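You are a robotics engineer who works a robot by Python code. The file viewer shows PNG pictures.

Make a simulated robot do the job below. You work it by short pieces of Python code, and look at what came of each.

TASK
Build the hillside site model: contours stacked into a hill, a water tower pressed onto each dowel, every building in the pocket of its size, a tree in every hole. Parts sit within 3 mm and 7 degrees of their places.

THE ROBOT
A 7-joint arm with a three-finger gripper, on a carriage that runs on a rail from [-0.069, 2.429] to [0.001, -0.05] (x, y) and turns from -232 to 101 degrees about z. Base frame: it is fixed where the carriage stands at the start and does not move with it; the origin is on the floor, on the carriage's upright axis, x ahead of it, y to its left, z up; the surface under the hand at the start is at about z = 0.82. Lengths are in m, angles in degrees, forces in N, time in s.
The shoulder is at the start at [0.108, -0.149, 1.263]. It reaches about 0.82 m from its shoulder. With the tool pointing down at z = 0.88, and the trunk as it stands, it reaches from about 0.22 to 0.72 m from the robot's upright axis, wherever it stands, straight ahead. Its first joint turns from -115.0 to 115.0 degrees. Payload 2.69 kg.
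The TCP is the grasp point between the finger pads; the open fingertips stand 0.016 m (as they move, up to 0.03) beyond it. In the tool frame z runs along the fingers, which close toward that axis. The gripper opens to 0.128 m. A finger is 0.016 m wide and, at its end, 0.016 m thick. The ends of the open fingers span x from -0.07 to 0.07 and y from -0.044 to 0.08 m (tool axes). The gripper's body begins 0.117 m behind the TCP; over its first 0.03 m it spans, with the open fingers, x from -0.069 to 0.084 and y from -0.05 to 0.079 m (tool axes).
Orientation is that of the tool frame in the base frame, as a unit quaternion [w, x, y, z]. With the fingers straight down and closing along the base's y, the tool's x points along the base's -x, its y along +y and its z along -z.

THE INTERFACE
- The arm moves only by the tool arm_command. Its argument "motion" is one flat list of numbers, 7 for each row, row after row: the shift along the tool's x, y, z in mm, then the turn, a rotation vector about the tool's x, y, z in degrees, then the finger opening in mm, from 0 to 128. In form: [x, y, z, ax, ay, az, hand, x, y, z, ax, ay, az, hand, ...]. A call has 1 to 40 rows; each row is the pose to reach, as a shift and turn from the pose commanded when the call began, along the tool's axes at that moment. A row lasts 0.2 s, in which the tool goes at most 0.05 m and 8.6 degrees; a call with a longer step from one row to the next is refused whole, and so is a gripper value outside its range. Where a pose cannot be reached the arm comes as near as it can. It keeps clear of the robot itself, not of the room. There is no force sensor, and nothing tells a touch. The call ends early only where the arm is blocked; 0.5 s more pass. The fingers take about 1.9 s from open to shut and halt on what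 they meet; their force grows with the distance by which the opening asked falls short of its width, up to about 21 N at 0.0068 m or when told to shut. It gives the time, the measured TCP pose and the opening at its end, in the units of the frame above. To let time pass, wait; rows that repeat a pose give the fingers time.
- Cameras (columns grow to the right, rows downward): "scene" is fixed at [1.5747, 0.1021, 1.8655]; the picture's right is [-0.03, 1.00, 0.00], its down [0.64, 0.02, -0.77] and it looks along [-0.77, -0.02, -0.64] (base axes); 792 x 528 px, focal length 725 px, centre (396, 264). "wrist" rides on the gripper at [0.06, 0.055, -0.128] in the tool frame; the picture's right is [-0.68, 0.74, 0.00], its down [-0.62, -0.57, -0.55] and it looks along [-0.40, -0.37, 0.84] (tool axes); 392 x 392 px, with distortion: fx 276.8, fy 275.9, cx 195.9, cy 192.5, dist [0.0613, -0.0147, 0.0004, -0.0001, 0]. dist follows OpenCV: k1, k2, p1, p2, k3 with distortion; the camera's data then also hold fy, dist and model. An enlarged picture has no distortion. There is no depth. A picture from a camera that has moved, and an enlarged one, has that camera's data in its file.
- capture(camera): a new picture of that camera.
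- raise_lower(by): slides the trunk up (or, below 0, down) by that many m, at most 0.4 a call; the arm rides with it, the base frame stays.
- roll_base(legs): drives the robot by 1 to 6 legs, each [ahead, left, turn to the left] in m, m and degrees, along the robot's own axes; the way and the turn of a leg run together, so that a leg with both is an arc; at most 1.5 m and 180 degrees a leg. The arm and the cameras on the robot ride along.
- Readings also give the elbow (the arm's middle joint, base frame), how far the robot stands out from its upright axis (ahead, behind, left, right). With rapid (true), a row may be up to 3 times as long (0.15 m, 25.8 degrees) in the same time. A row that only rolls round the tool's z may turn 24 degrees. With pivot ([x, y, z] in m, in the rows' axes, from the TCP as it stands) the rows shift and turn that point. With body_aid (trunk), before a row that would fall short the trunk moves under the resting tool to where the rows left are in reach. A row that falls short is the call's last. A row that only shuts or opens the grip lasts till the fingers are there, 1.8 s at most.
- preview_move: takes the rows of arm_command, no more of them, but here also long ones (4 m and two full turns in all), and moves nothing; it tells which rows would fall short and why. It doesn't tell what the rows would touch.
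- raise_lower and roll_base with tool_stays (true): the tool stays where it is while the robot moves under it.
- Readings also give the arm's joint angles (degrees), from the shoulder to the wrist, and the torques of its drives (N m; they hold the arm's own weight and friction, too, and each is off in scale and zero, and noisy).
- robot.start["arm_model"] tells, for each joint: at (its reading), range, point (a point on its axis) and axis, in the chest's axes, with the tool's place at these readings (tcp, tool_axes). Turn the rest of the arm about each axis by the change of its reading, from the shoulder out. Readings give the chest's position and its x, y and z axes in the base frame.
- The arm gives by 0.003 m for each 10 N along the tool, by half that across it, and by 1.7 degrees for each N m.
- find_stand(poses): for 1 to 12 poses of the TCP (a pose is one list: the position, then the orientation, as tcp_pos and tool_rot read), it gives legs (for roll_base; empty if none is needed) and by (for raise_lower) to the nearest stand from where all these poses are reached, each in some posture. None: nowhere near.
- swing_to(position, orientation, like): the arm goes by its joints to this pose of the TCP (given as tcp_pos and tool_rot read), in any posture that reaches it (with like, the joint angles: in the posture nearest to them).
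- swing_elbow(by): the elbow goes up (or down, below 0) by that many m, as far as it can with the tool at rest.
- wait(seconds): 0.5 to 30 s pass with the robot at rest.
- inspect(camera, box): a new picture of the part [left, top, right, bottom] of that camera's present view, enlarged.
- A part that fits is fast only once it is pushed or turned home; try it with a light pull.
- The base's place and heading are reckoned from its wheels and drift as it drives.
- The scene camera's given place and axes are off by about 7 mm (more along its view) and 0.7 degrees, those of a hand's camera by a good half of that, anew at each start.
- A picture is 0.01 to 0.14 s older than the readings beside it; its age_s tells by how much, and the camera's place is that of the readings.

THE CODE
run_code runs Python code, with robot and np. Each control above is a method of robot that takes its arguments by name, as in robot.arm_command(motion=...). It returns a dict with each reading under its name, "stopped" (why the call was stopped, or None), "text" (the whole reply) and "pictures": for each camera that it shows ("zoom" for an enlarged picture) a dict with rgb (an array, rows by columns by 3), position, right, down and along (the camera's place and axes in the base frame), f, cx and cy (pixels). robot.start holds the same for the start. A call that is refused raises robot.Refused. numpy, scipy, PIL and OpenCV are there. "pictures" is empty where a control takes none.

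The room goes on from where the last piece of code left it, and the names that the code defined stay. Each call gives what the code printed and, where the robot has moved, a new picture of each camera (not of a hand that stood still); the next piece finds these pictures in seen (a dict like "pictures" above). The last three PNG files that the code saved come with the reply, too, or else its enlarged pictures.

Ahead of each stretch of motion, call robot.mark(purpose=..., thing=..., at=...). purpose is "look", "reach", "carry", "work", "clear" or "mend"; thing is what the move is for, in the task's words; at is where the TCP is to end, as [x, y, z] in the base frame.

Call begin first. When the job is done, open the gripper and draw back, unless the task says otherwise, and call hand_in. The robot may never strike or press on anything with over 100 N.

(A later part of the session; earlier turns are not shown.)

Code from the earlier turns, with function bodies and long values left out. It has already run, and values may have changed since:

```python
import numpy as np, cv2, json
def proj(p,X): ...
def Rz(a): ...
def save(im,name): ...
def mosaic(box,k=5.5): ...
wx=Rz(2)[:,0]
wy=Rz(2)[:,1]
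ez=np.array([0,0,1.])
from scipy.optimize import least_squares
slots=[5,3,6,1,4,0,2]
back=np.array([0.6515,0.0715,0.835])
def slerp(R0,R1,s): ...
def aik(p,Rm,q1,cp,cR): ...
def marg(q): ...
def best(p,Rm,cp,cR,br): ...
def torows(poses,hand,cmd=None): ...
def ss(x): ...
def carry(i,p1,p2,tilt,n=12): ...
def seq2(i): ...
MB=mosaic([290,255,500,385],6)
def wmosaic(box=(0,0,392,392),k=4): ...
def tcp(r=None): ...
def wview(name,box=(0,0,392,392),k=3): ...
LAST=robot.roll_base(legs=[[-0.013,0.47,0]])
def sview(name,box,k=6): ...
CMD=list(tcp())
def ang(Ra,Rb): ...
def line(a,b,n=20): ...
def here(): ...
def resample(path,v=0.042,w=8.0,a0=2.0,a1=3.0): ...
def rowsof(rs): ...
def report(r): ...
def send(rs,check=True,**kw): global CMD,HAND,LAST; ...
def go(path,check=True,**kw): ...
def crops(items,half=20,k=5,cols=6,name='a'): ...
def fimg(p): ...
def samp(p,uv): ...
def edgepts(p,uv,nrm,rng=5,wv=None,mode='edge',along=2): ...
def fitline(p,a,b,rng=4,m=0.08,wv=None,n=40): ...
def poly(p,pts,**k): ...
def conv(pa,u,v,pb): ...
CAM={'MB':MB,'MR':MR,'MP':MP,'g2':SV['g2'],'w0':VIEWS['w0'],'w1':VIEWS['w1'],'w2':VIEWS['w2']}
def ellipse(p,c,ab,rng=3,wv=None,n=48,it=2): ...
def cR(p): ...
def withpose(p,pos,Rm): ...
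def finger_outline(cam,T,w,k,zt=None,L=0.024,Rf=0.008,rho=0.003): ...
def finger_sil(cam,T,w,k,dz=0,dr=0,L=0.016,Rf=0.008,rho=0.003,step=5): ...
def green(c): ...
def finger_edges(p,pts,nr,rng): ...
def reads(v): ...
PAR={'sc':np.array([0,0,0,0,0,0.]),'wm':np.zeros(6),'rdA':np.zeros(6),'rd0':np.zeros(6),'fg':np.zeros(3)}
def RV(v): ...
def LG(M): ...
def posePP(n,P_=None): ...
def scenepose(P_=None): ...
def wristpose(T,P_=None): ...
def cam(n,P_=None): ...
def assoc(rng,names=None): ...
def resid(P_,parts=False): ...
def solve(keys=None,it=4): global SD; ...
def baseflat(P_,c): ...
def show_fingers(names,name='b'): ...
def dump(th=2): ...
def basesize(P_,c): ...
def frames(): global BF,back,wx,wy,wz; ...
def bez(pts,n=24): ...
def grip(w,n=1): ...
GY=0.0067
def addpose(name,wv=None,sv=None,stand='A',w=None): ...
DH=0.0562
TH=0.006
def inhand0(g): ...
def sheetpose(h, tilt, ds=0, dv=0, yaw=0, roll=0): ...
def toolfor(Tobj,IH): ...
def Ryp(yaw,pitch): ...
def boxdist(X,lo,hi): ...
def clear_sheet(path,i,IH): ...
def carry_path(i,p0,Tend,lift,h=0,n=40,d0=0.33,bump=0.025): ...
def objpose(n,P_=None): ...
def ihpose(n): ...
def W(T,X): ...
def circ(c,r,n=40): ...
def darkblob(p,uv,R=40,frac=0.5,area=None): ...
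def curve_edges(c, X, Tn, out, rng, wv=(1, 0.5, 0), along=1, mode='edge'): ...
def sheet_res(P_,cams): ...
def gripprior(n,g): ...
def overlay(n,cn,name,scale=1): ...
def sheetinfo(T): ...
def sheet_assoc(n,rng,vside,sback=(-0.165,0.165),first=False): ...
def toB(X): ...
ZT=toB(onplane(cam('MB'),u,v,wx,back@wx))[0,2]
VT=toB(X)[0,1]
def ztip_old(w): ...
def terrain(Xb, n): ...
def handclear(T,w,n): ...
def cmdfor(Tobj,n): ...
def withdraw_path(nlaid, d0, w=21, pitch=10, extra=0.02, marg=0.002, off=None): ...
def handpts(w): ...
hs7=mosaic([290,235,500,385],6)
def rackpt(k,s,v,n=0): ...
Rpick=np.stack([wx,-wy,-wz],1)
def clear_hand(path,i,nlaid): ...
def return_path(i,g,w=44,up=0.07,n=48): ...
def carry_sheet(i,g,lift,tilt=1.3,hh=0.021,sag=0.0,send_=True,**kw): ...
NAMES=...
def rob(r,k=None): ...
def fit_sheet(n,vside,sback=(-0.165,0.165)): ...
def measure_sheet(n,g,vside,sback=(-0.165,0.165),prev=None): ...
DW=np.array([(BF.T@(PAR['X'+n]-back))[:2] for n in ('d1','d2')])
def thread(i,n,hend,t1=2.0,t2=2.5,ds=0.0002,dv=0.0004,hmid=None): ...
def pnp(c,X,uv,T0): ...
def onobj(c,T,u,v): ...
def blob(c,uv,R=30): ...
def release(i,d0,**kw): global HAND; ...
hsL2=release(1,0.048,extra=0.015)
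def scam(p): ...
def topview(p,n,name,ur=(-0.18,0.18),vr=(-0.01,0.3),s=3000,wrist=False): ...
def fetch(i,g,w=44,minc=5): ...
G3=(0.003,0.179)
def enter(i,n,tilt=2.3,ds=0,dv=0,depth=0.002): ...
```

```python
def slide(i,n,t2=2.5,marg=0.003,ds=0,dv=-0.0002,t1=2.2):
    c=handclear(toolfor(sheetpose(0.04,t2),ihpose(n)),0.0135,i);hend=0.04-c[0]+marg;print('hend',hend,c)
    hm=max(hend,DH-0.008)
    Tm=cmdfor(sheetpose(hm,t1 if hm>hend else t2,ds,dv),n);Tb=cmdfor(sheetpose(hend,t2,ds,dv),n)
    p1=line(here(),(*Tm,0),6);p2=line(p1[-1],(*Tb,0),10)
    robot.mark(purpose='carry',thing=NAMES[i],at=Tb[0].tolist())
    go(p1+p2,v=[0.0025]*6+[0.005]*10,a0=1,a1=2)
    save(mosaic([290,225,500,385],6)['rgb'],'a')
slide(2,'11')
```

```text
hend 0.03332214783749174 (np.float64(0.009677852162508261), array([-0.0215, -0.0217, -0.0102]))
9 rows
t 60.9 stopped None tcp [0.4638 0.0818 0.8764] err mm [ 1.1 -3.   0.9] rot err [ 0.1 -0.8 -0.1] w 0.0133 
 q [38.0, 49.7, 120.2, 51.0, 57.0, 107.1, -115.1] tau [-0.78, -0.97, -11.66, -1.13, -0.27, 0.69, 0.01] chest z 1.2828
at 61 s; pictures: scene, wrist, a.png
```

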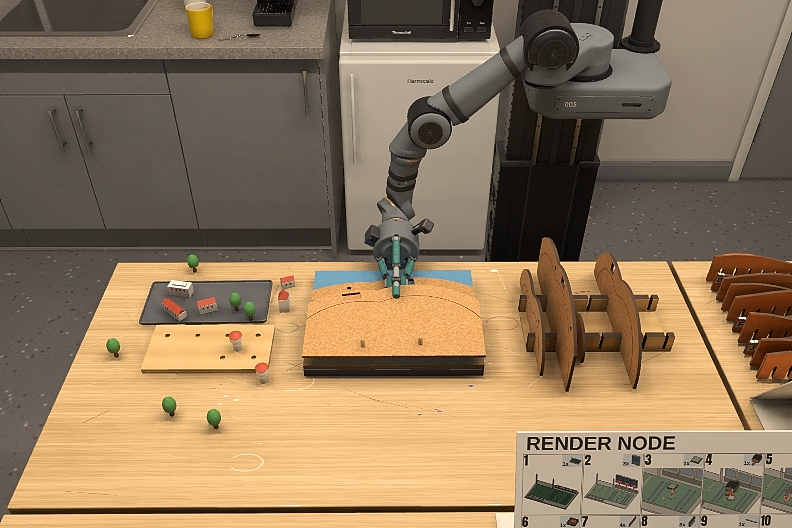

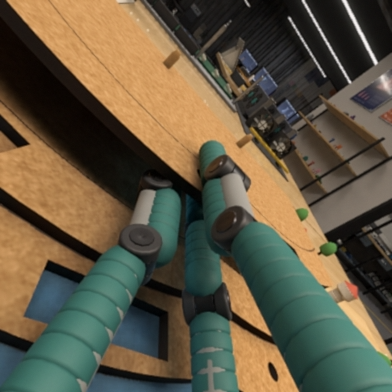

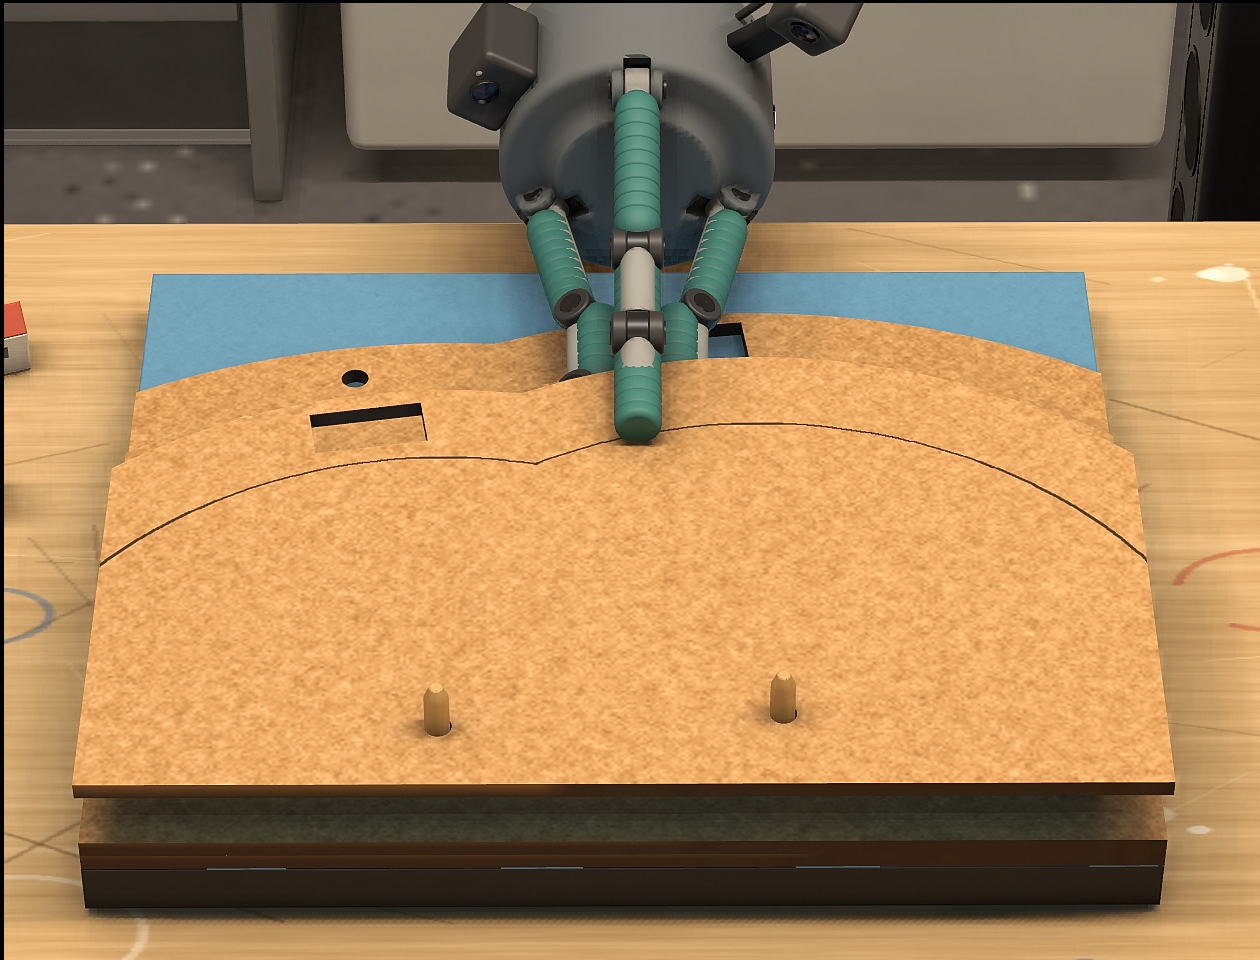

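```python
hsL3=release(2,0.044,extra=0.012)
topview(hsL3,0.018,'b')
```

```text
[[148.2, 23.9], [150.1, 24.7], [159.8, 24.6], [169.4, 23.2], [179.1, 21.0], [188.7, 19.5], [198.4, 19.4]]
t 63.1 stopped None tcp [0.4079 0.0793 0.8741] err mm [-0.6 -4.1 -0.7] rot err [-0.09 -0.03 -0.04] w 0.0198 
 q [37.2, 60.4, 109.7, 66.6, 51.4, 96.7, -115.6] tau [0.87, -1.17, -12.33, -1.5, -0.06, 1.5, -0.01] chest z 1.2827
at 63 s; pictures: scene, wrist, a.png, b.png
```

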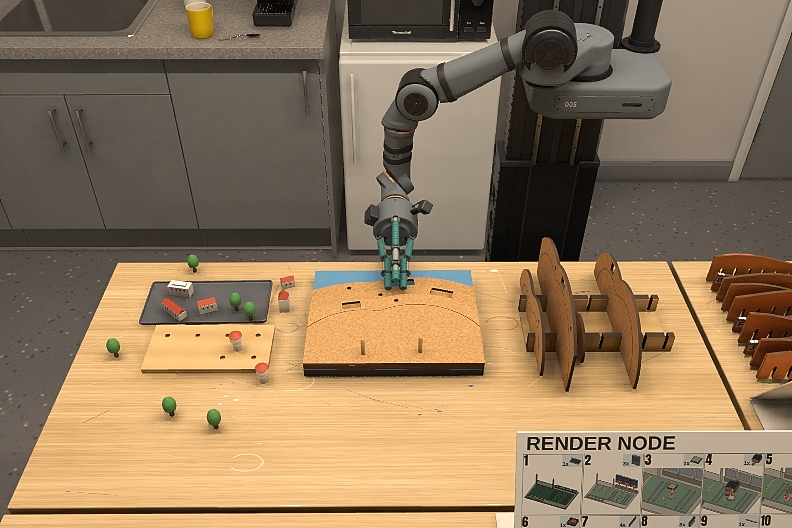

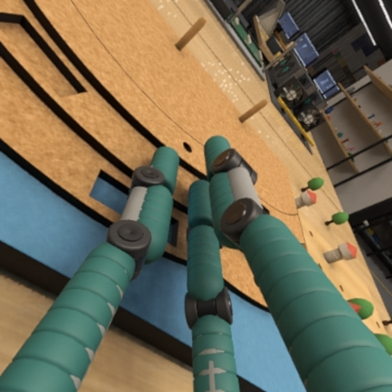

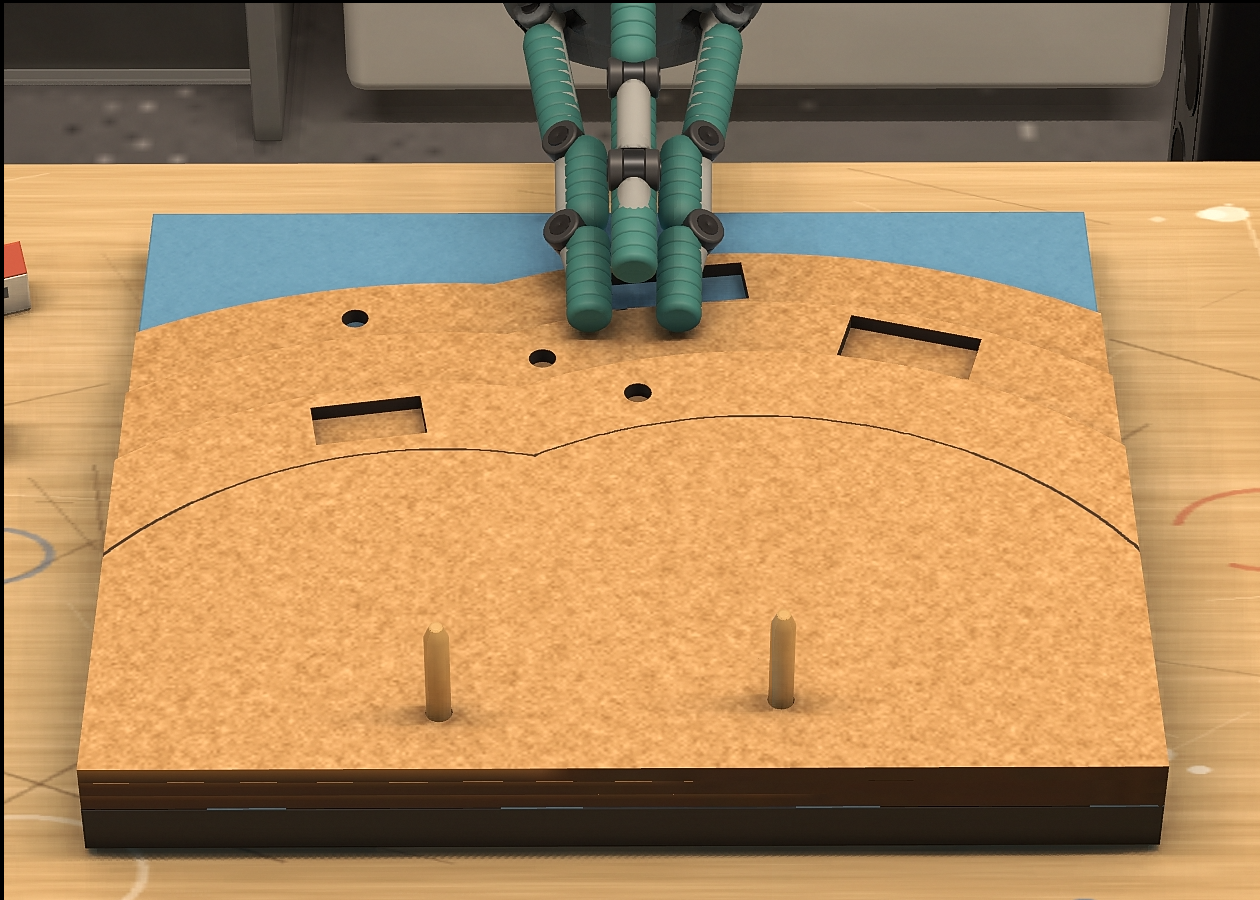

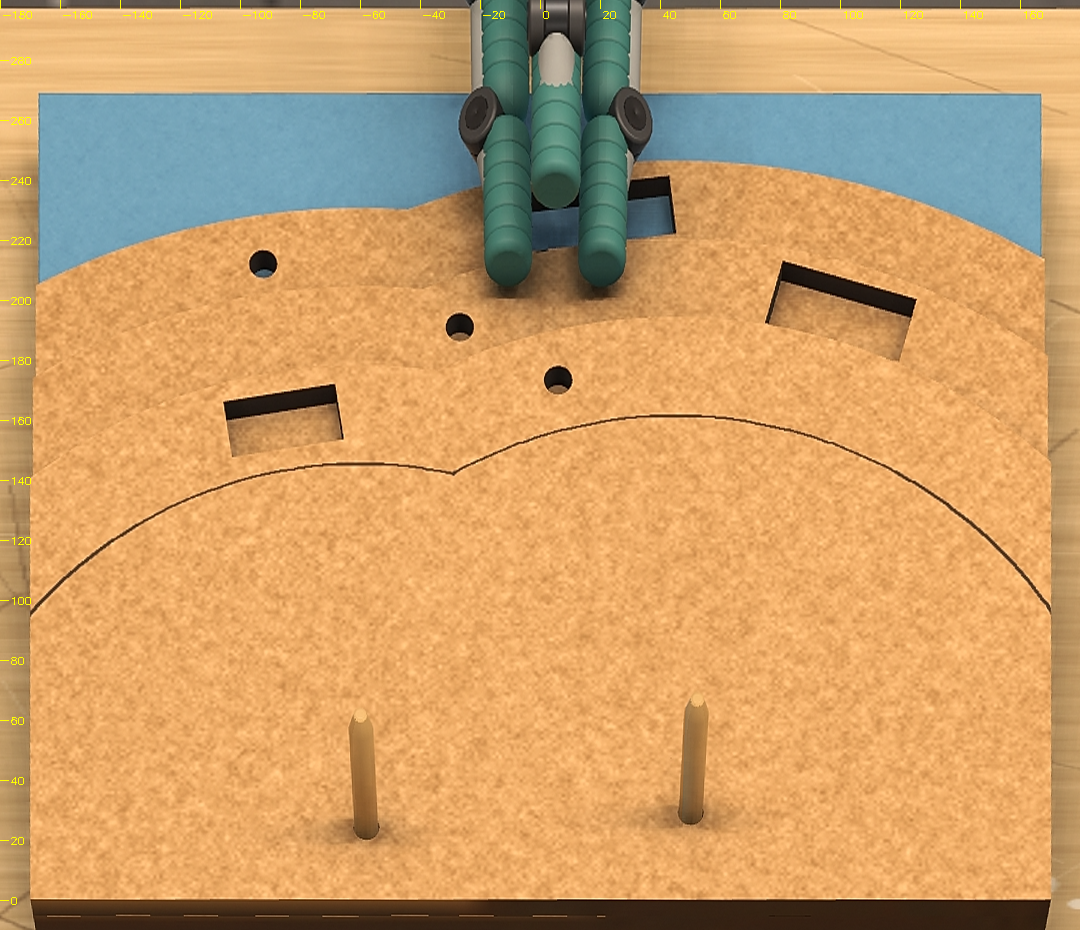

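```python
Hs=[.2617,.228,.1947,.1615,.128,.095,.062]
def edgev(j,s):
    H=Hs[j];R1=H-0.005;R2=H-0.017
    a=H-R1+np.sqrt(np.maximum(0,R1**2-(s-0.045)**2));b=H-0.016-R2+np.sqrt(np.maximum(0,R2**2-(s+0.060)**2))
    return np.maximum(a,b)
print([[round(edgev(j,s)*1000,1) for s in (-0.17,-0.03,0,0.17)] for j in range(7)])
def terrain(Xb,n):
    h=np.where(Xb[:,1]<VT+0.004,ZT,-1.0);ins=np.abs(Xb[:,0])<0.173
    h=np.where(ins&(Xb[:,1]<0.293),0,h)
    for j in range(n):h=np.where(ins&(Xb[:,1]<edgev(j,Xb[:,0])+0.003),TH*(j+1),h)
    return h
G4=(0.002,0.147)
for t in (2.5,3.0): print(handclear(toolfor(sheetpose(0.04,t-0.2),inhand0(G4)),0.0135,3))
fetch(3,G4)
```

```text
[[np.float64(219.6), np.float64(250.5), np.float64(257.7), np.float64(229.2)], [np.float64(181.1), np.float64(215.0), np.float64(223.4), np.float64(189.7)], [np.float64(140.6), np.float64(179.2), np.float64(189.3), np.float64(147.7)], [np.float64(94.7), np.float64(142.4), np.float64(154.9), np.float64(99.2)], [np.float64(15.9), np.float64(107.9), np.float64(119.5), np.float64(5.0)], [np.float64(5.0), np.float64(73.0), np.float64(82.9), np.float64(5.0)], [np.float64(5.0), np.float64(34.5), np.float64(40.0), np.float64(5.0)]]
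(np.float64(-0.0024287425498057385), array([-0.    , -0.0485, -0.122 ]))
(np.float64(-0.0002949644461615763), array([-0.    , -0.0485, -0.122 ]))
23
[[192 190 192 198 186 172 159 148 137 129 117 103  89  76  65  57  51  47  21   8   8   8   8]
 [167 162 157 157 158 161 165 171 177 184 192 201 211 222 234 247 261 275 273 263 257 254 253]
 [ 11  36  64  84  99 110 120 129 137 148 159 172 203 209 215 219 219 215 186 161 140 128 123]]
[[-78. -58. -37. -15.   0.   0.   0.  -0.   0.]
 [ 93.  96.  96.  92.  63.  38.  17.   4.   0.]
 [ 25.  17.   9.   2.   0.   0.   0.   0.   0.]]
t 69.3 stopped None tcp [0.5119 0.3999 0.9751] err mm [ 1.1 -3.7 -2. ] rot err [-0.01  0.19  0.33] w 0.0131 
 q [-7.5, 24.7, 43.2, 120.0, -4.7, 19.5, 156.3] tau [0.44, -0.71, -12.83, -2.73, -0.17, -0.08, 0.02] chest z 1.2827
at 69 s; pictures: scene, wrist, a.png
```

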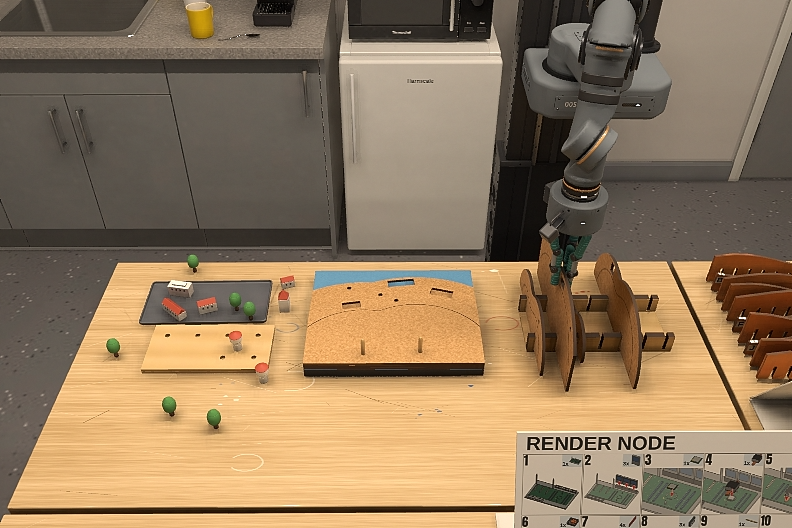

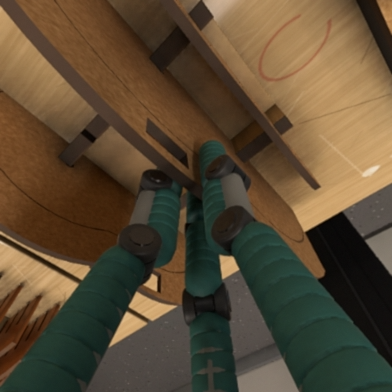

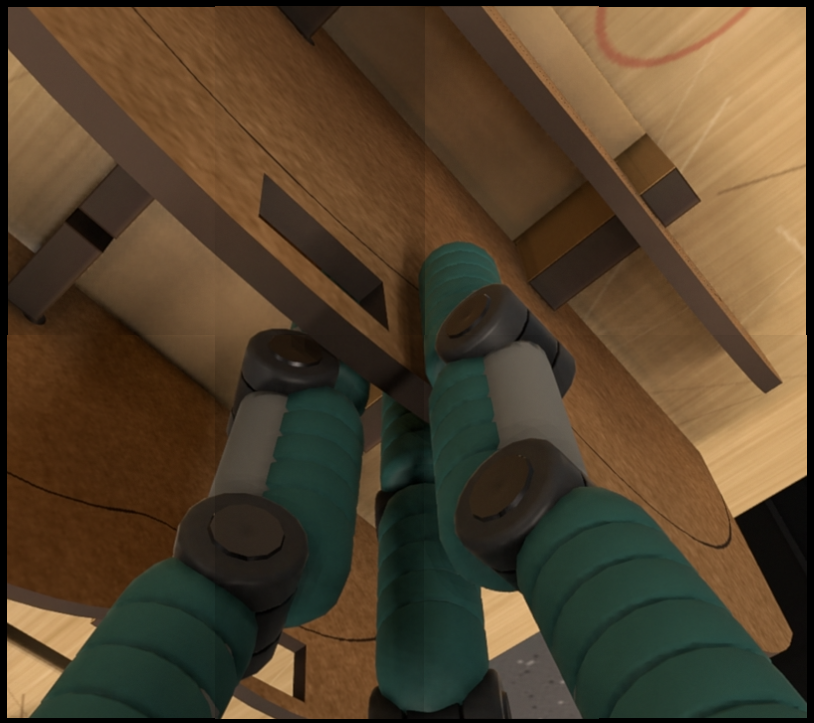

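```python
if carry_sheet(3,G4,0.105,tilt=2.0,hh=0.012,d0=0.3,bump=0.03):
    measure_sheet('12',G4,0.09);overlay('12','g12','a')
```

```text
26
[[  0   0  27  39  44  41  41  40  42  44  46  47  48  49  51  55  61  69  79  88  98 104 105 104 101  98]
 [265 265 265 267 267 251 231 209 186 160 134 109  84  62  43  29  19   8   7  11  19  22  22  21  16  12]
 [ -5  15  47  86 120 123 123 120 112 101  88  75  64  56  50  47  47  49  54  59  67  73  75  75  71  67]]
[[ 41  57  87 124 156 158 158 158 162 166 171 176 182 190 198 207 216 226 234 232 221 211 202 196 193 192]
 [275 280 291 308 318 301 283 265 248 232 216 200 186 172 160 149 138 128 118 110 104 100  96  94  93  93]
 [132 151 183 222 256 260 259 258 255 247 205 196 185 175 163 151 139 126 113 100  87  74  62  46  30  24]]
ok False
at 69 s; pictures: none, as the robot has not moved
```

```python
if carry_sheet(3,G4,0.105,tilt=2.0,hh=0.012,d0=0.47,bump=0.03):
    measure_sheet('12',G4,0.09);overlay('12','g12','a')
```

```text
26
[[  0   0  27  39  43  41  41  40  43  48  55  63  71  78  83  86  88  90  93  97 102 105 105 105 101  98]
 [265 265 265 267 267 250 230 208 185 160 136 114  94  79  69  60  49  45  46  46  47  46  37  27  17  12]
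 [ -5  15  47  87 120 123 123 120 113 104  96  90  87  86  86  87  89  91  94  96  99  98  91  82  72  67]]
[[ 41  57  87 125 156 158 158 159 163 170 178 189 200 210 220 228 235 242 248 251 238 221 205 197 193 192]
 [275 280 291 308 318 301 282 264 248 234 222 213 205 198 190 180 170 159 146 133 122 111 101  95  93  93]
 [132 151 184 223 256 260 259 258 255 221 213 211 208 205 199 190 179 166 151 134 117  97  75  48  29  24]]
ok True
t 75.0 stopped None tcp [0.493  0.0791 0.9083] err mm [ 0.5 -2.2 -0.8] rot err [-0.36  0.34 -0.17] w 0.0131 
 q [63.7, 6.5, 109.6, 74.5, 74.3, 108.2, -128.6] tau [0.23, -0.41, -13.4, -1.35, -0.23, 1.45, -0.08] chest z 1.2831
g12 0 [464.6603 711.5518] [463.2103 712.1115]
g12 1 [814.8495 698.5704] [813.0681 698.446 ]
w12 0 [846.8975 885.1976] [836.8062 887.2231]
w12 1 [364.6133 364.9792] [358.8507 365.8559]
chi2 159.1248620773688 1760
chi2 159.49456898543136 1900
chi2 158.00858310638398 1900
chi2 158.00178594656222 1900
holes rel dowel feet mm [[-0.5, 1.97, 66.9], [-0.5, 1.76, 67.59]] tilt/roll/yaw [ 2.71 -0.24 -0.1 ]
ih [ 0.5406 -1.3224  0.3622  9.0179  2.1306  6.8637] p [-1.1292 -0.5817  0.5619 -2.9049  3.3586 -3.7231] [('g12', 0, 32), ('g12', 1, 32), ('g12', 'back', 40), ('g12', 'side', 20), ('g12', 'side', 20), ('w12', 0, 2), ('w12', 1, 2)]
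at 75 s; pictures: scene, wrist, a.png
```

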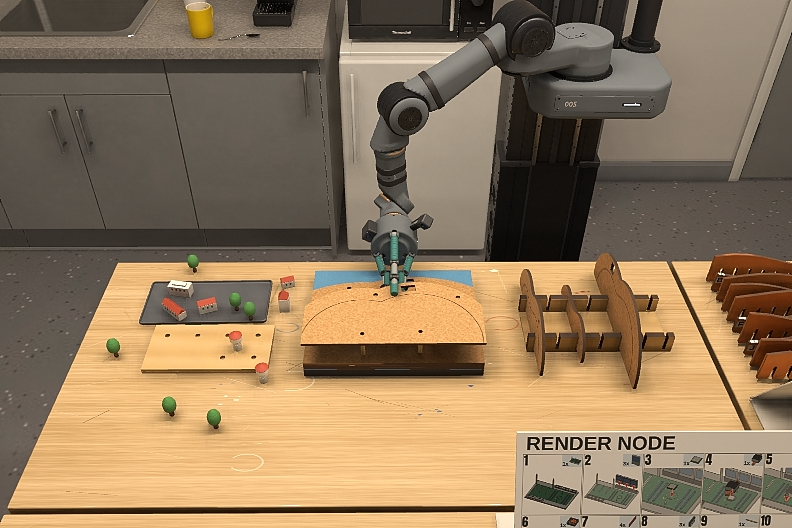

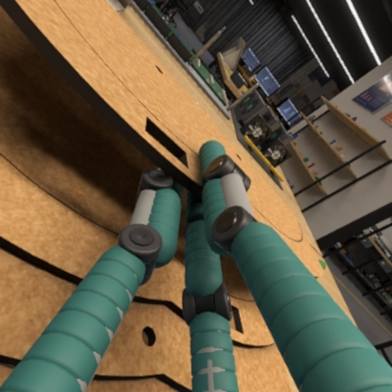

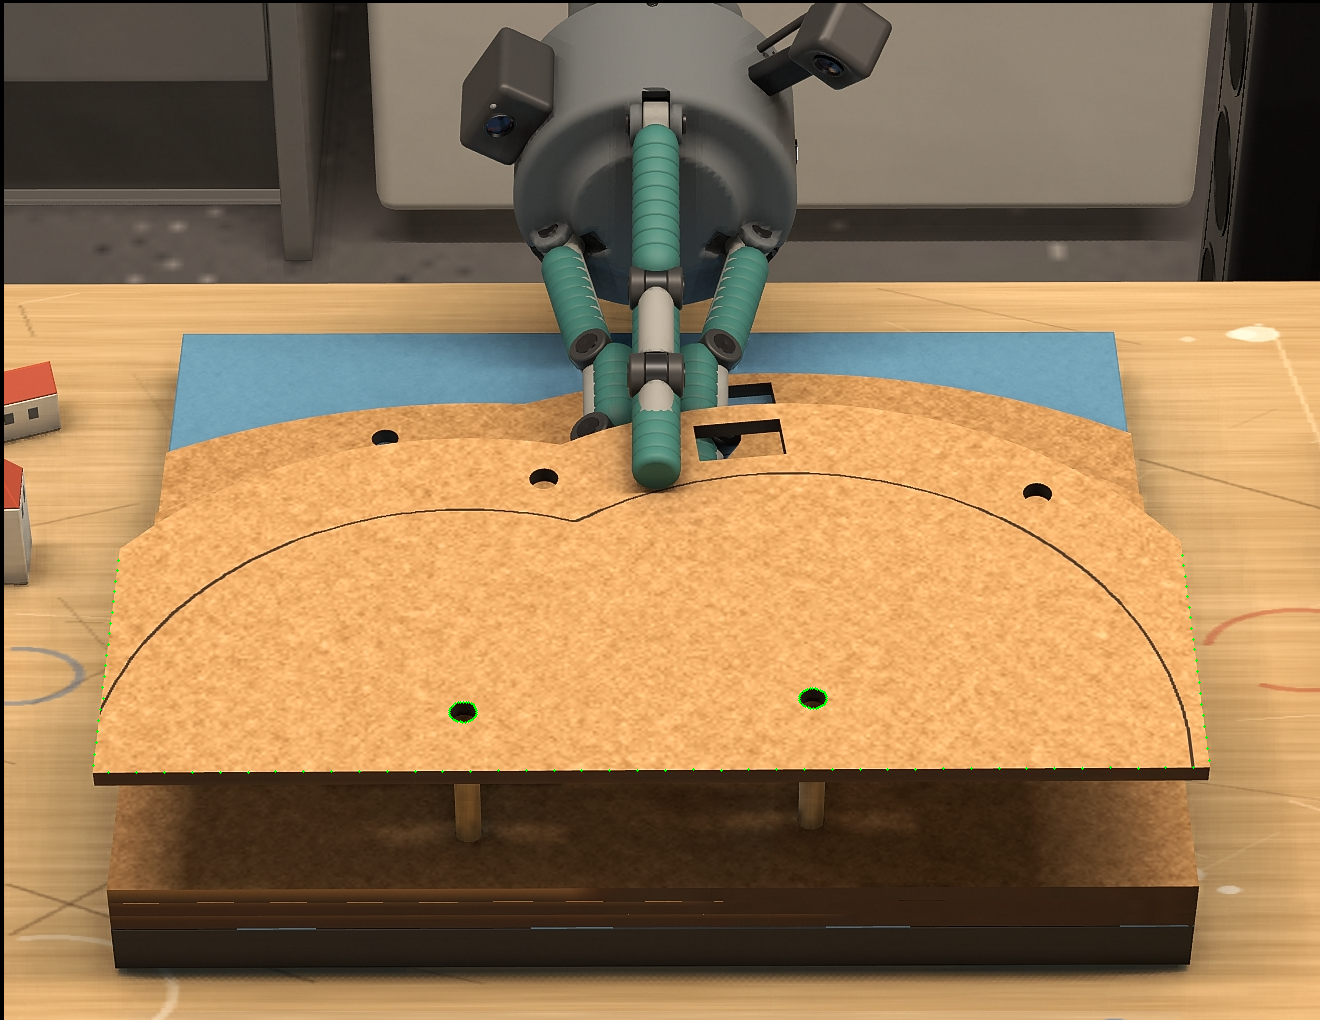

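```python
enter(3,'12',2.7,-0.0005,0.0002,depth=0.0025)
measure_sheet('13',G4,0.09,prev='12');save(CAM['g13']['rgb'],'a')
```

```text
4 rows
t 76.1 stopped None tcp [0.4956 0.078  0.8968] err mm [ 1.4 -3.1 -1.7] rot err [-0.23  0.36 -0.16] w 0.0131 
 q [63.4, 6.4, 112.3, 69.8, 74.9, 107.4, -126.3] tau [0.69, -0.55, -13.24, -2.07, -0.09, 1.57, 0.02] chest z 1.2831
g13 0 [467.1275 743.7949] [463.4668 742.4819]
g13 1 [815.7087 729.041 ] [812.1483 727.8761]
w13 0 [837.3546 887.5443] [837.5742 886.1129]
w13 1 [358.5693 365.6986] [359.3155 364.7224]
chi2 171.50742368742007 1933
chi2 170.26630749962558 2073
chi2 169.951823422494 2073
chi2 169.95495527797746 2073
holes rel dowel feet mm [[-0.47, -0.91, 56.09], [-0.47, -0.87, 56.66]] tilt/roll/yaw [ 2.64 -0.18  0.03]
ih [ 0.0159  0.1674  0.2285 -1.226  -0.3652 -0.1904] p [-0.272  -0.656   0.1538  0.4454  3.5819 -2.935 ] [('g13', 0, 32), ('g13', 1, 32), ('g13', 'back', 40), ('g13', 'side', 20), ('g13', 'side', 20), ('w13', 0, 2), ('w13', 1, 2)]
at 76 s; pictures: scene, wrist, a.png
```

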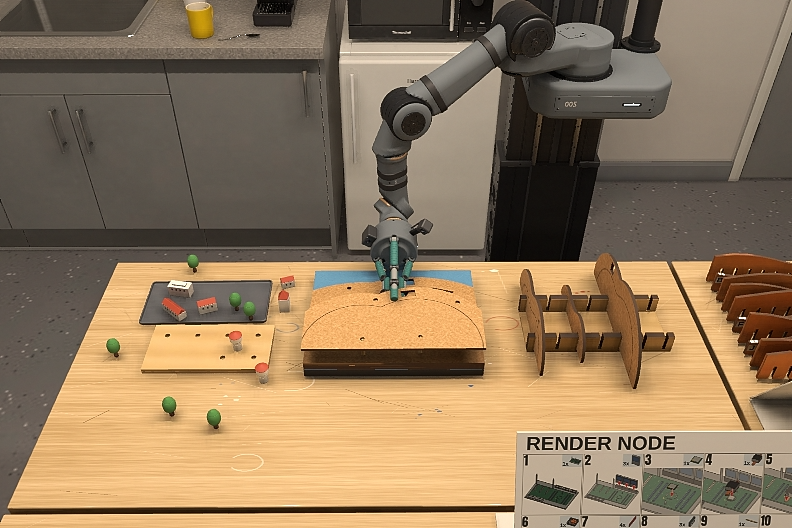

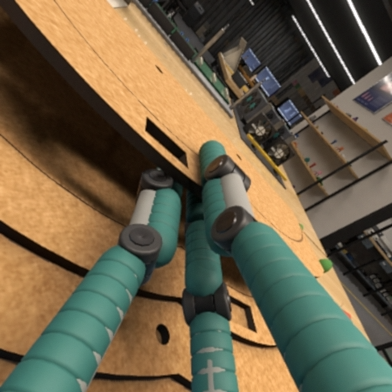

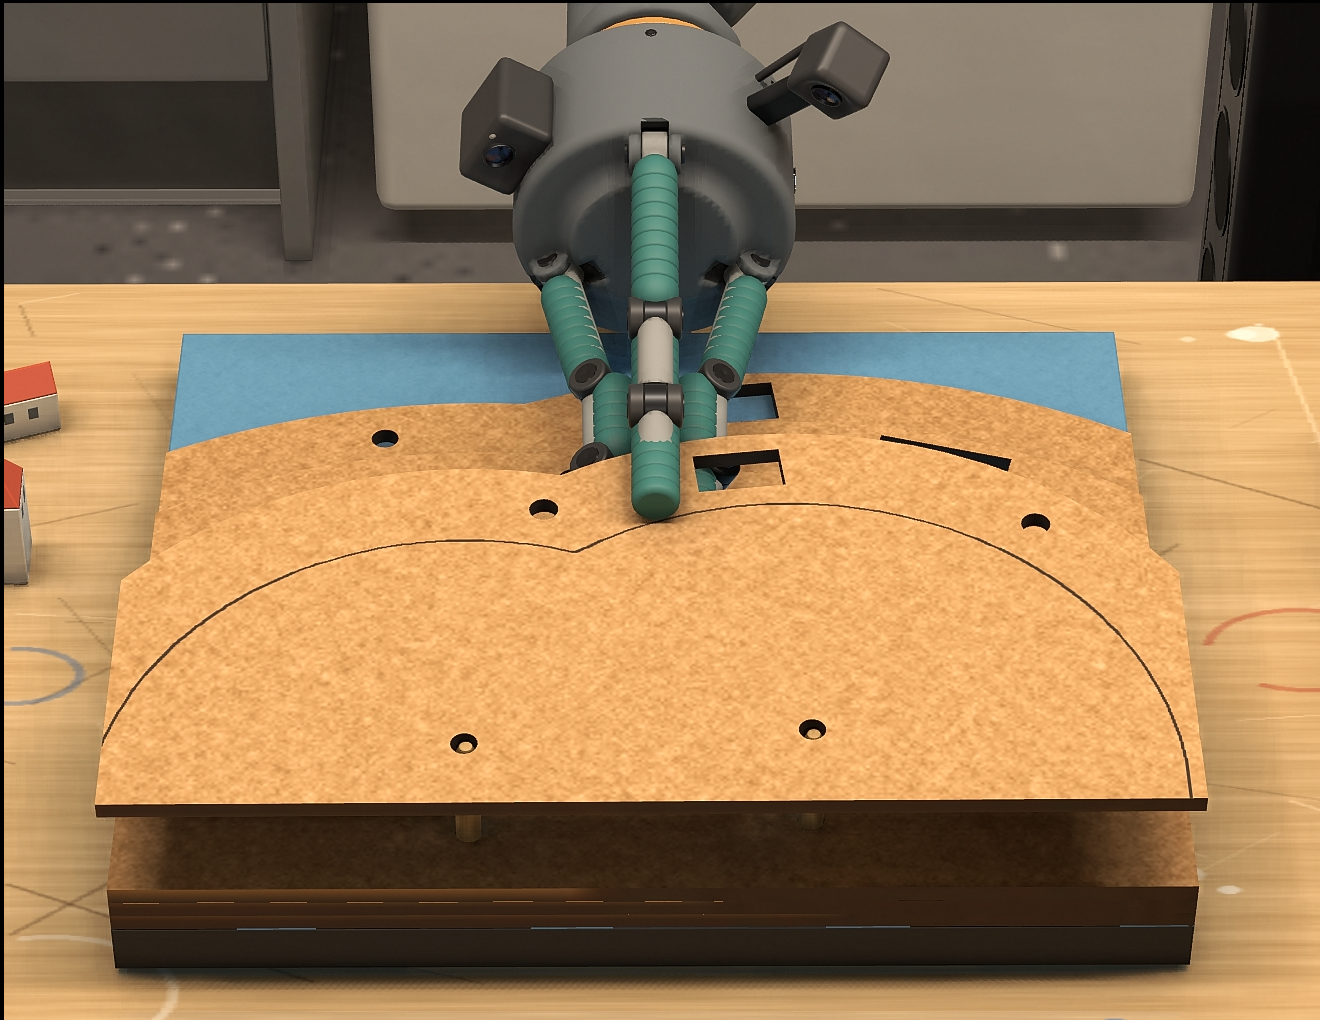

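```python
slide(3,'13',t2=3.0,t1=2.7,marg=0.002,dv=-0.0002,ds=-0.0001)
```

```text
hend 0.042384709618707904 (np.float64(-0.00038470961870789834), array([-0.    , -0.0485, -0.122 ]))
6 rows
t 77.5 stopped None tcp [0.4954 0.078  0.8845] err mm [ 1.9 -3.6 -0.8] rot err [ 0.13  0.17 -0.08] w 0.0131 
 q [63.5, 6.3, 115.2, 64.8, 75.5, 106.0, -123.7] tau [1.11, -0.11, -13.14, -1.99, 0.18, 1.32, -0.06] chest z 1.2828
at 78 s; pictures: scene, wrist, a.png
```

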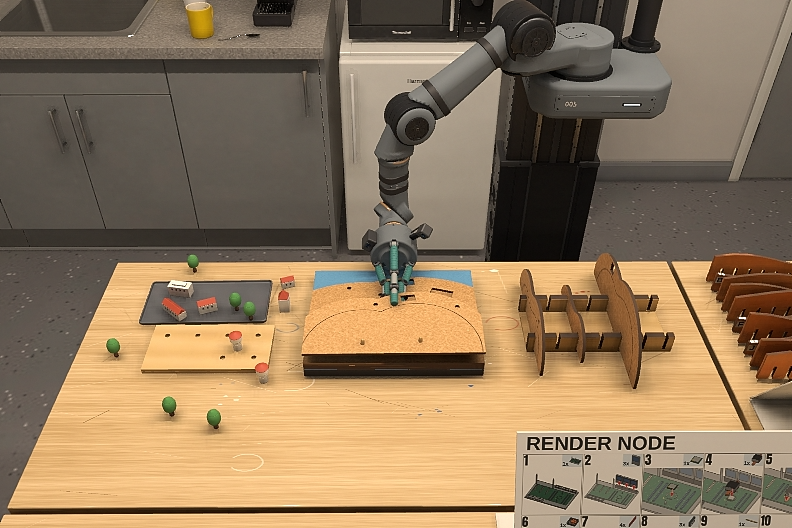

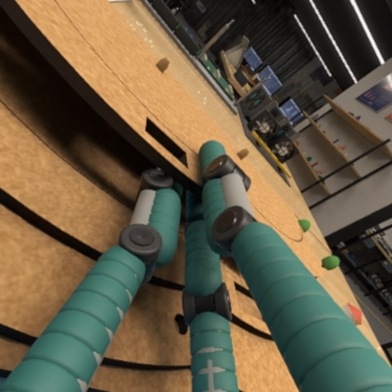

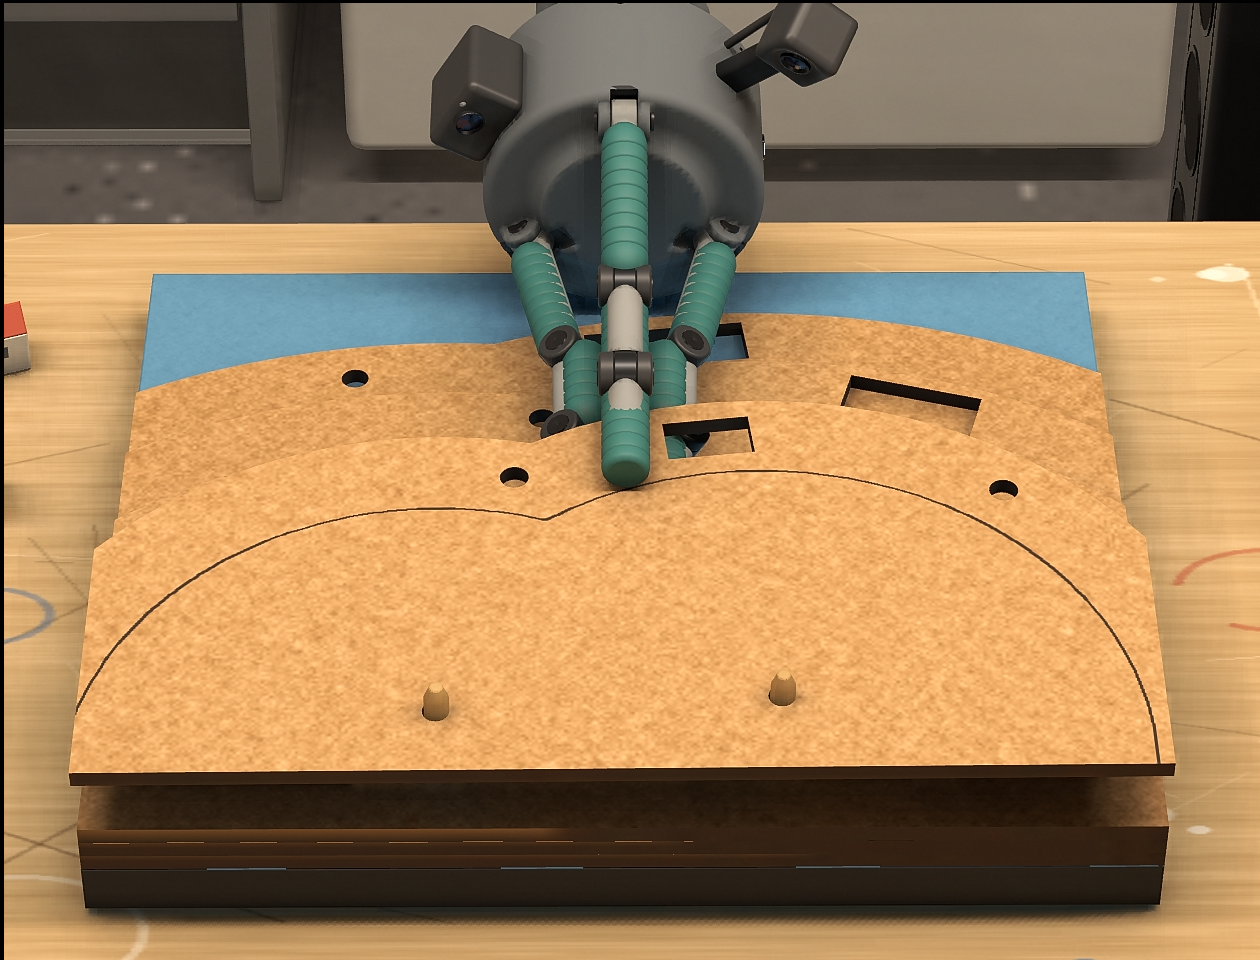

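```python
hsL4=release(3,0.042,extra=0.012)
topview(hsL4,0.024,'b')
```

```text
[[117.5, 33.6], [119.4, 33.2], [128.7, 32.4], [138.0, 29.0], [147.3, 27.0], [156.6, 25.6], [165.9, 25.4]]
t 79.8 stopped None tcp [0.4426 0.0757 0.8807] err mm [ 1.3 -4.5 -0.2] rot err [-0.17  0.15  0.07] w 0.0199 
 q [67.4, 10.1, 107.2, 81.0, 72.5, 98.0, -128.3] tau [0.55, -0.77, -12.25, -0.96, -0.42, 1.23, -0.01] chest z 1.2828
at 80 s; pictures: scene, wrist, a.png, b.png
```

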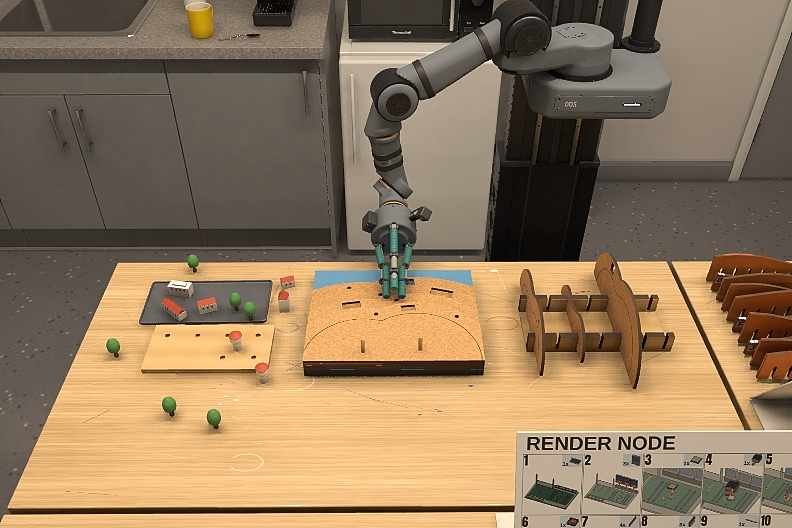

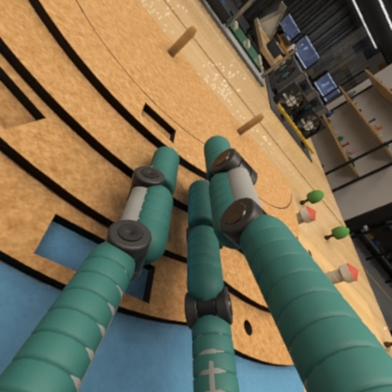

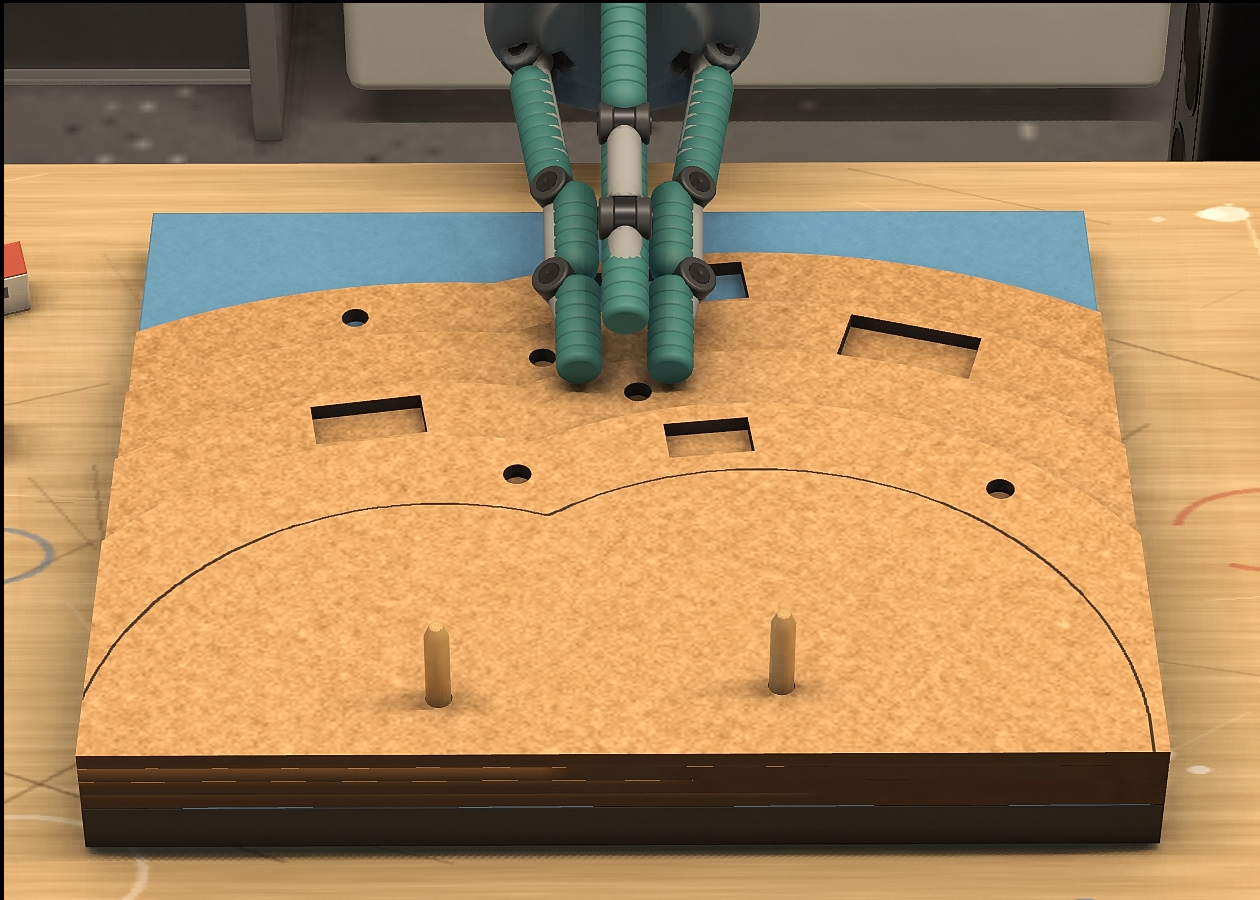

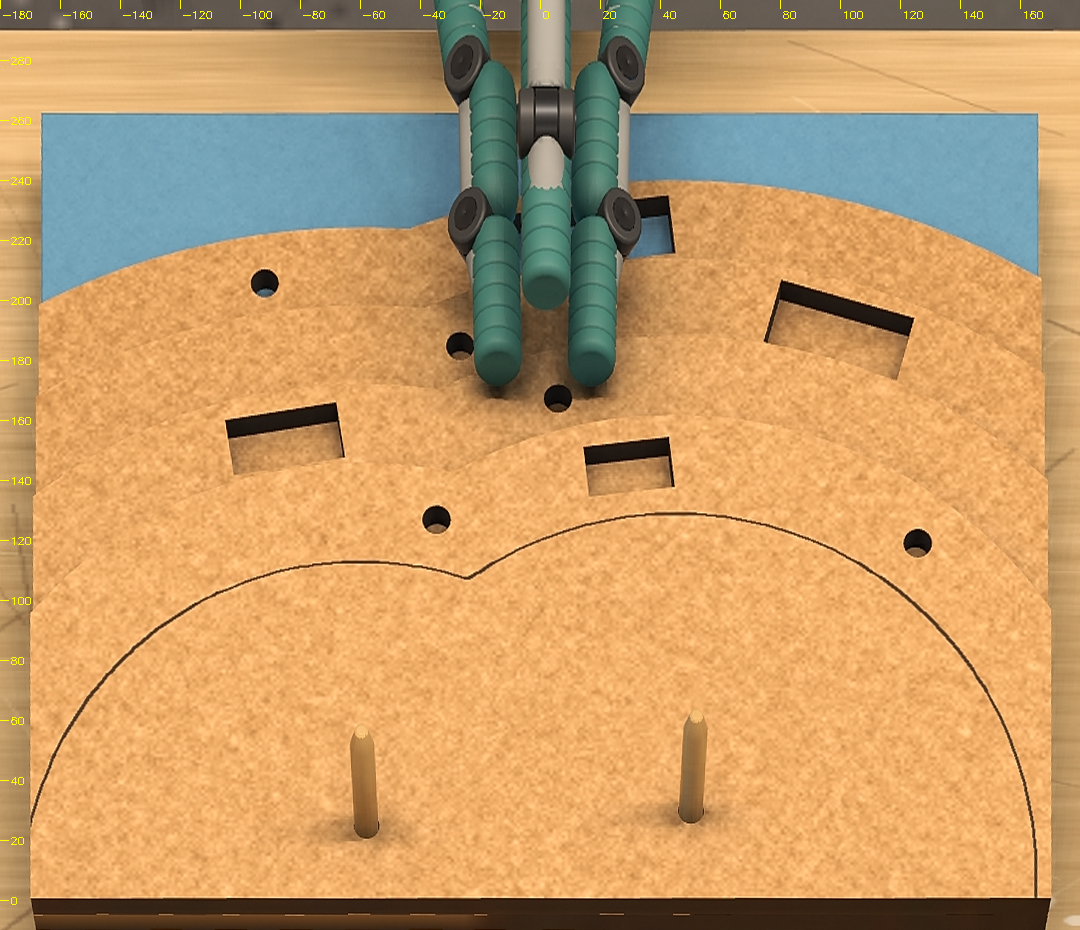

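```python
BACK0,BF0=back.copy(),BF.copy();WXR,WYR,WZR=wx.copy(),wy.copy(),wz.copy()
DW0=DW.copy();DH=float(np.mean([(BF.T@(PAR['X'+n]-back))[2] for n in ('d1','d2')]));print(DH)
def rackpt(k,s,v,n=0): return BACK0+WXR*(-0.1235+s)+WYR*(0.4012+0.042*(k-3)-n)+WZR*(v-0.0112)
def base_edges(p,T):
    c=scam(p);fimg(p);c['_f']=p['_f'];L=[]
    for a,b,o,wv in [((-0.165,0.29,0),(-0.04,0.29,0),(0,-1,0),(0,0,1)),((0.05,0.29,0),(0.165,0.29,0),(0,-1,0),(0,0,1)),((-0.17,0.288,0),(-0.17,0.232,0),(1,0,0),(0,0,1)),((0.17,0.288,0),(0.17,0.245,0),(-1,0,0),(0,0,1)),
                     ((-0.165,0,-0.018),(0.165,0,-0.018),(0,-1,0),(1,.5,0))]:
        a,b=np.array(a),np.array(b);X=a+np.linspace(0,1,25)[:,None]*(b-a);t=(b-a)/np.linalg.norm(b-a)
        q,nr,w=curve_edges(c,W(T,X),np.tile(T[1]@t,(25,1)),np.tile(T[1]@np.array(o,float),(25,1)),6,wv,along=2)
        L.append((X,q,nr,w))
    return c,L
c_,Lref=base_edges(MB,(BACK0,BF0));REFOFF=[np.median(((proj(c_,W((BACK0,BF0),X))-q)*nr).sum(1)) for X,q,nr,w in Lref];print(REFOFF)
def base_update(p,apply=True):
    global back,BF,wx,wy
    x=np.zeros(3);T=(back,BF)
    c,L=base_edges(p,T)
    def Tx(x): return BACK0+BF0@np.r_[x[:2],0],BF0@Rz(np.degrees(x[2]))
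    f=lambda x:np.concatenate([(((proj(c,W(Tx(x),X))-q)*nr).sum(1)-o)[w>4] for (X,q,nr,w),o in zip(L,REFOFF)])
    r=least_squares(f,x,loss='soft_l1',f_scale=0.3,x_scale=[1e-3,1e-3,1e-2]);print('base shift mm/deg',r.x[:2]*1000,np.degrees(r.x[2]),'rms',r.fun.std(),len(r.fun))
    if apply: back,BF=Tx(r.x);wy=BF[:,0];wx=-BF[:,1]
for p in (hs7,hsL2,hsL3): base_update(p,False)
base_update(hsL4)
_hp=handpts
def handpts(w):
    X=_hp(w);m=(X[:,2]<-0.1169)&(X[:,2]>-0.19)&(np.hypot(X[:,0],X[:,1])>0.0439);X[m,:2]*=(0.0505/np.hypot(X[m,0],X[m,1]))[:,None];return X
G5=(0.002,0.113)
for t in (3.0,3.6,4.0): print(t,0.05-handclear(toolfor(sheetpose(0.05,t-0.3),inhand0(G5)),0.0135,4)[0])
```

```text
0.05635239315268955
[np.float64(-0.43032474499688034), np.float64(-0.5091961688413555), np.float64(-0.1743085530080756), np.float64(-1.0050749601950646), np.float64(0.13212943024691756)]
base shift mm/deg [0.0576 0.0365] -0.0011385222488944154 rms 0.9451851652798832 125
base shift mm/deg [0.1291 0.0067] 0.014757081958748846 rms 1.228328776550458 125
base shift mm/deg [0.0478 0.0495] -0.0037438232094812716 rms 0.6902298902453735 125
base shift mm/deg [0.0972 0.5534] 0.012122695800375132 rms 1.1353560763839614 125
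3.0 0.05055690208719274
3.6 0.04839979840961766
4.0 0.04695913154823763
at 80 s; pictures: none, as the robot has not moved
```

```python
i=4;pg=rackpt(slots[i],*G5,-GY);top=pg+ez*0.12
a=here();t0=np.degrees(np.arcsin(-a[1][:,2]@wz));res_=a[1]@Ryp(90,90-t0).T;path=[];n=48
for k,p in enumerate(bez([a[0],a[0]+wz*0.15+wx*0.02,top+wz*0.02-wy*0.08,top],n)):
    s=(k+1)/n;path.append((p,slerp(res_,np.eye(3),ss(s))@Ryp(90*(1-ss((s-0.02)/0.98)),(90-t0)*(1-ss(s/0.7))),a[2]+(44-a[2])*ss(s*1.8-0.2)))
rs=resample(path,v=0.042,w=8,a0=2,a1=3);cl=clear_hand(rs,i,i);print(len(rs));print(cl.T)
assert cl.min()>=5
robot.mark(purpose='reach',thing=NAMES[i],at=pg.tolist())
if send(rs):
    z0=LAST['chest position'][2];LAST=robot.raise_lower(by=-0.12);CMD[0]=CMD[0]-ez*0.12;report(LAST);print(z0,LAST['text'])
    pre=wmosaic((60,60,330,300),3);save(pre['rgb'],'a')
```

```text
20
[[192 191 196 198 184 169 152 136 121 108  98  92  93  97 104 103  85  78  76  75]
 [137 133 131 133 134 137 142 149 158 169 183 199 218 242 271 304 340 370 388 394]
 [ 11  39  57  70  81  91 103 111 119 131 145 181 190 198 206 211 213 213 211 209]]
t 84.9 stopped None tcp [0.5065 0.526  1.0635] err mm [-0.4 -3.6  0.1] rot err [-0.12 -0.04  0.33] w 0.0427 
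 q [-19.8, 20.1, 26.9, 121.4, -9.4, 36.8, 168.7] tau [0.94, -0.93, -11.24, -3.63, -0.05, -0.17, -0.08] chest z 1.2828
t 86.9 stopped None tcp [0.5077 0.5274 0.9434] err mm [ 0.8 -2.2  0. ] rot err [-0.   -0.03  0.33] w 0.0427 
 q [-18.7, 18.5, 27.0, 121.7, -9.1, 36.3, 169.2] tau [0.13, -0.59, -10.77, -3.79, -0.05, -0.17, -0.01] chest z 1.1648
1.2828 time_s: 86.9
tcp_pos: [0.5077, 0.5274, 0.9434]
tool_rot: [-0.001, 1.0, 0.017, 0.001]
gripper_width: 0.0427
joint angles: [-18.7, 18.5, 27.0, 121.7, -9.1, 36.3, 169.2]
joint torques: [0.13, -0.59, -10.77, -3.79, -0.05, -0.17, -0.01]
elbow: [0.3585, 0.5257, 1.4062]
trunk travel left (down, up): [-0.78, 0.21]
robot x, y, heading: [-0.0159, 0.4721, 0.5]
stands out: [0.607, 0.219, 2.17, 0.734]
chest position: [-0.0138, 0.4714, 1.1648]
chest axes: [[1.0, 0.0069, 0.0], [-0.0069, 1.0, 0.0001], [0.0, -0.0001, 1.0]]
at 87 s; pictures: scene, wrist, a.png
```

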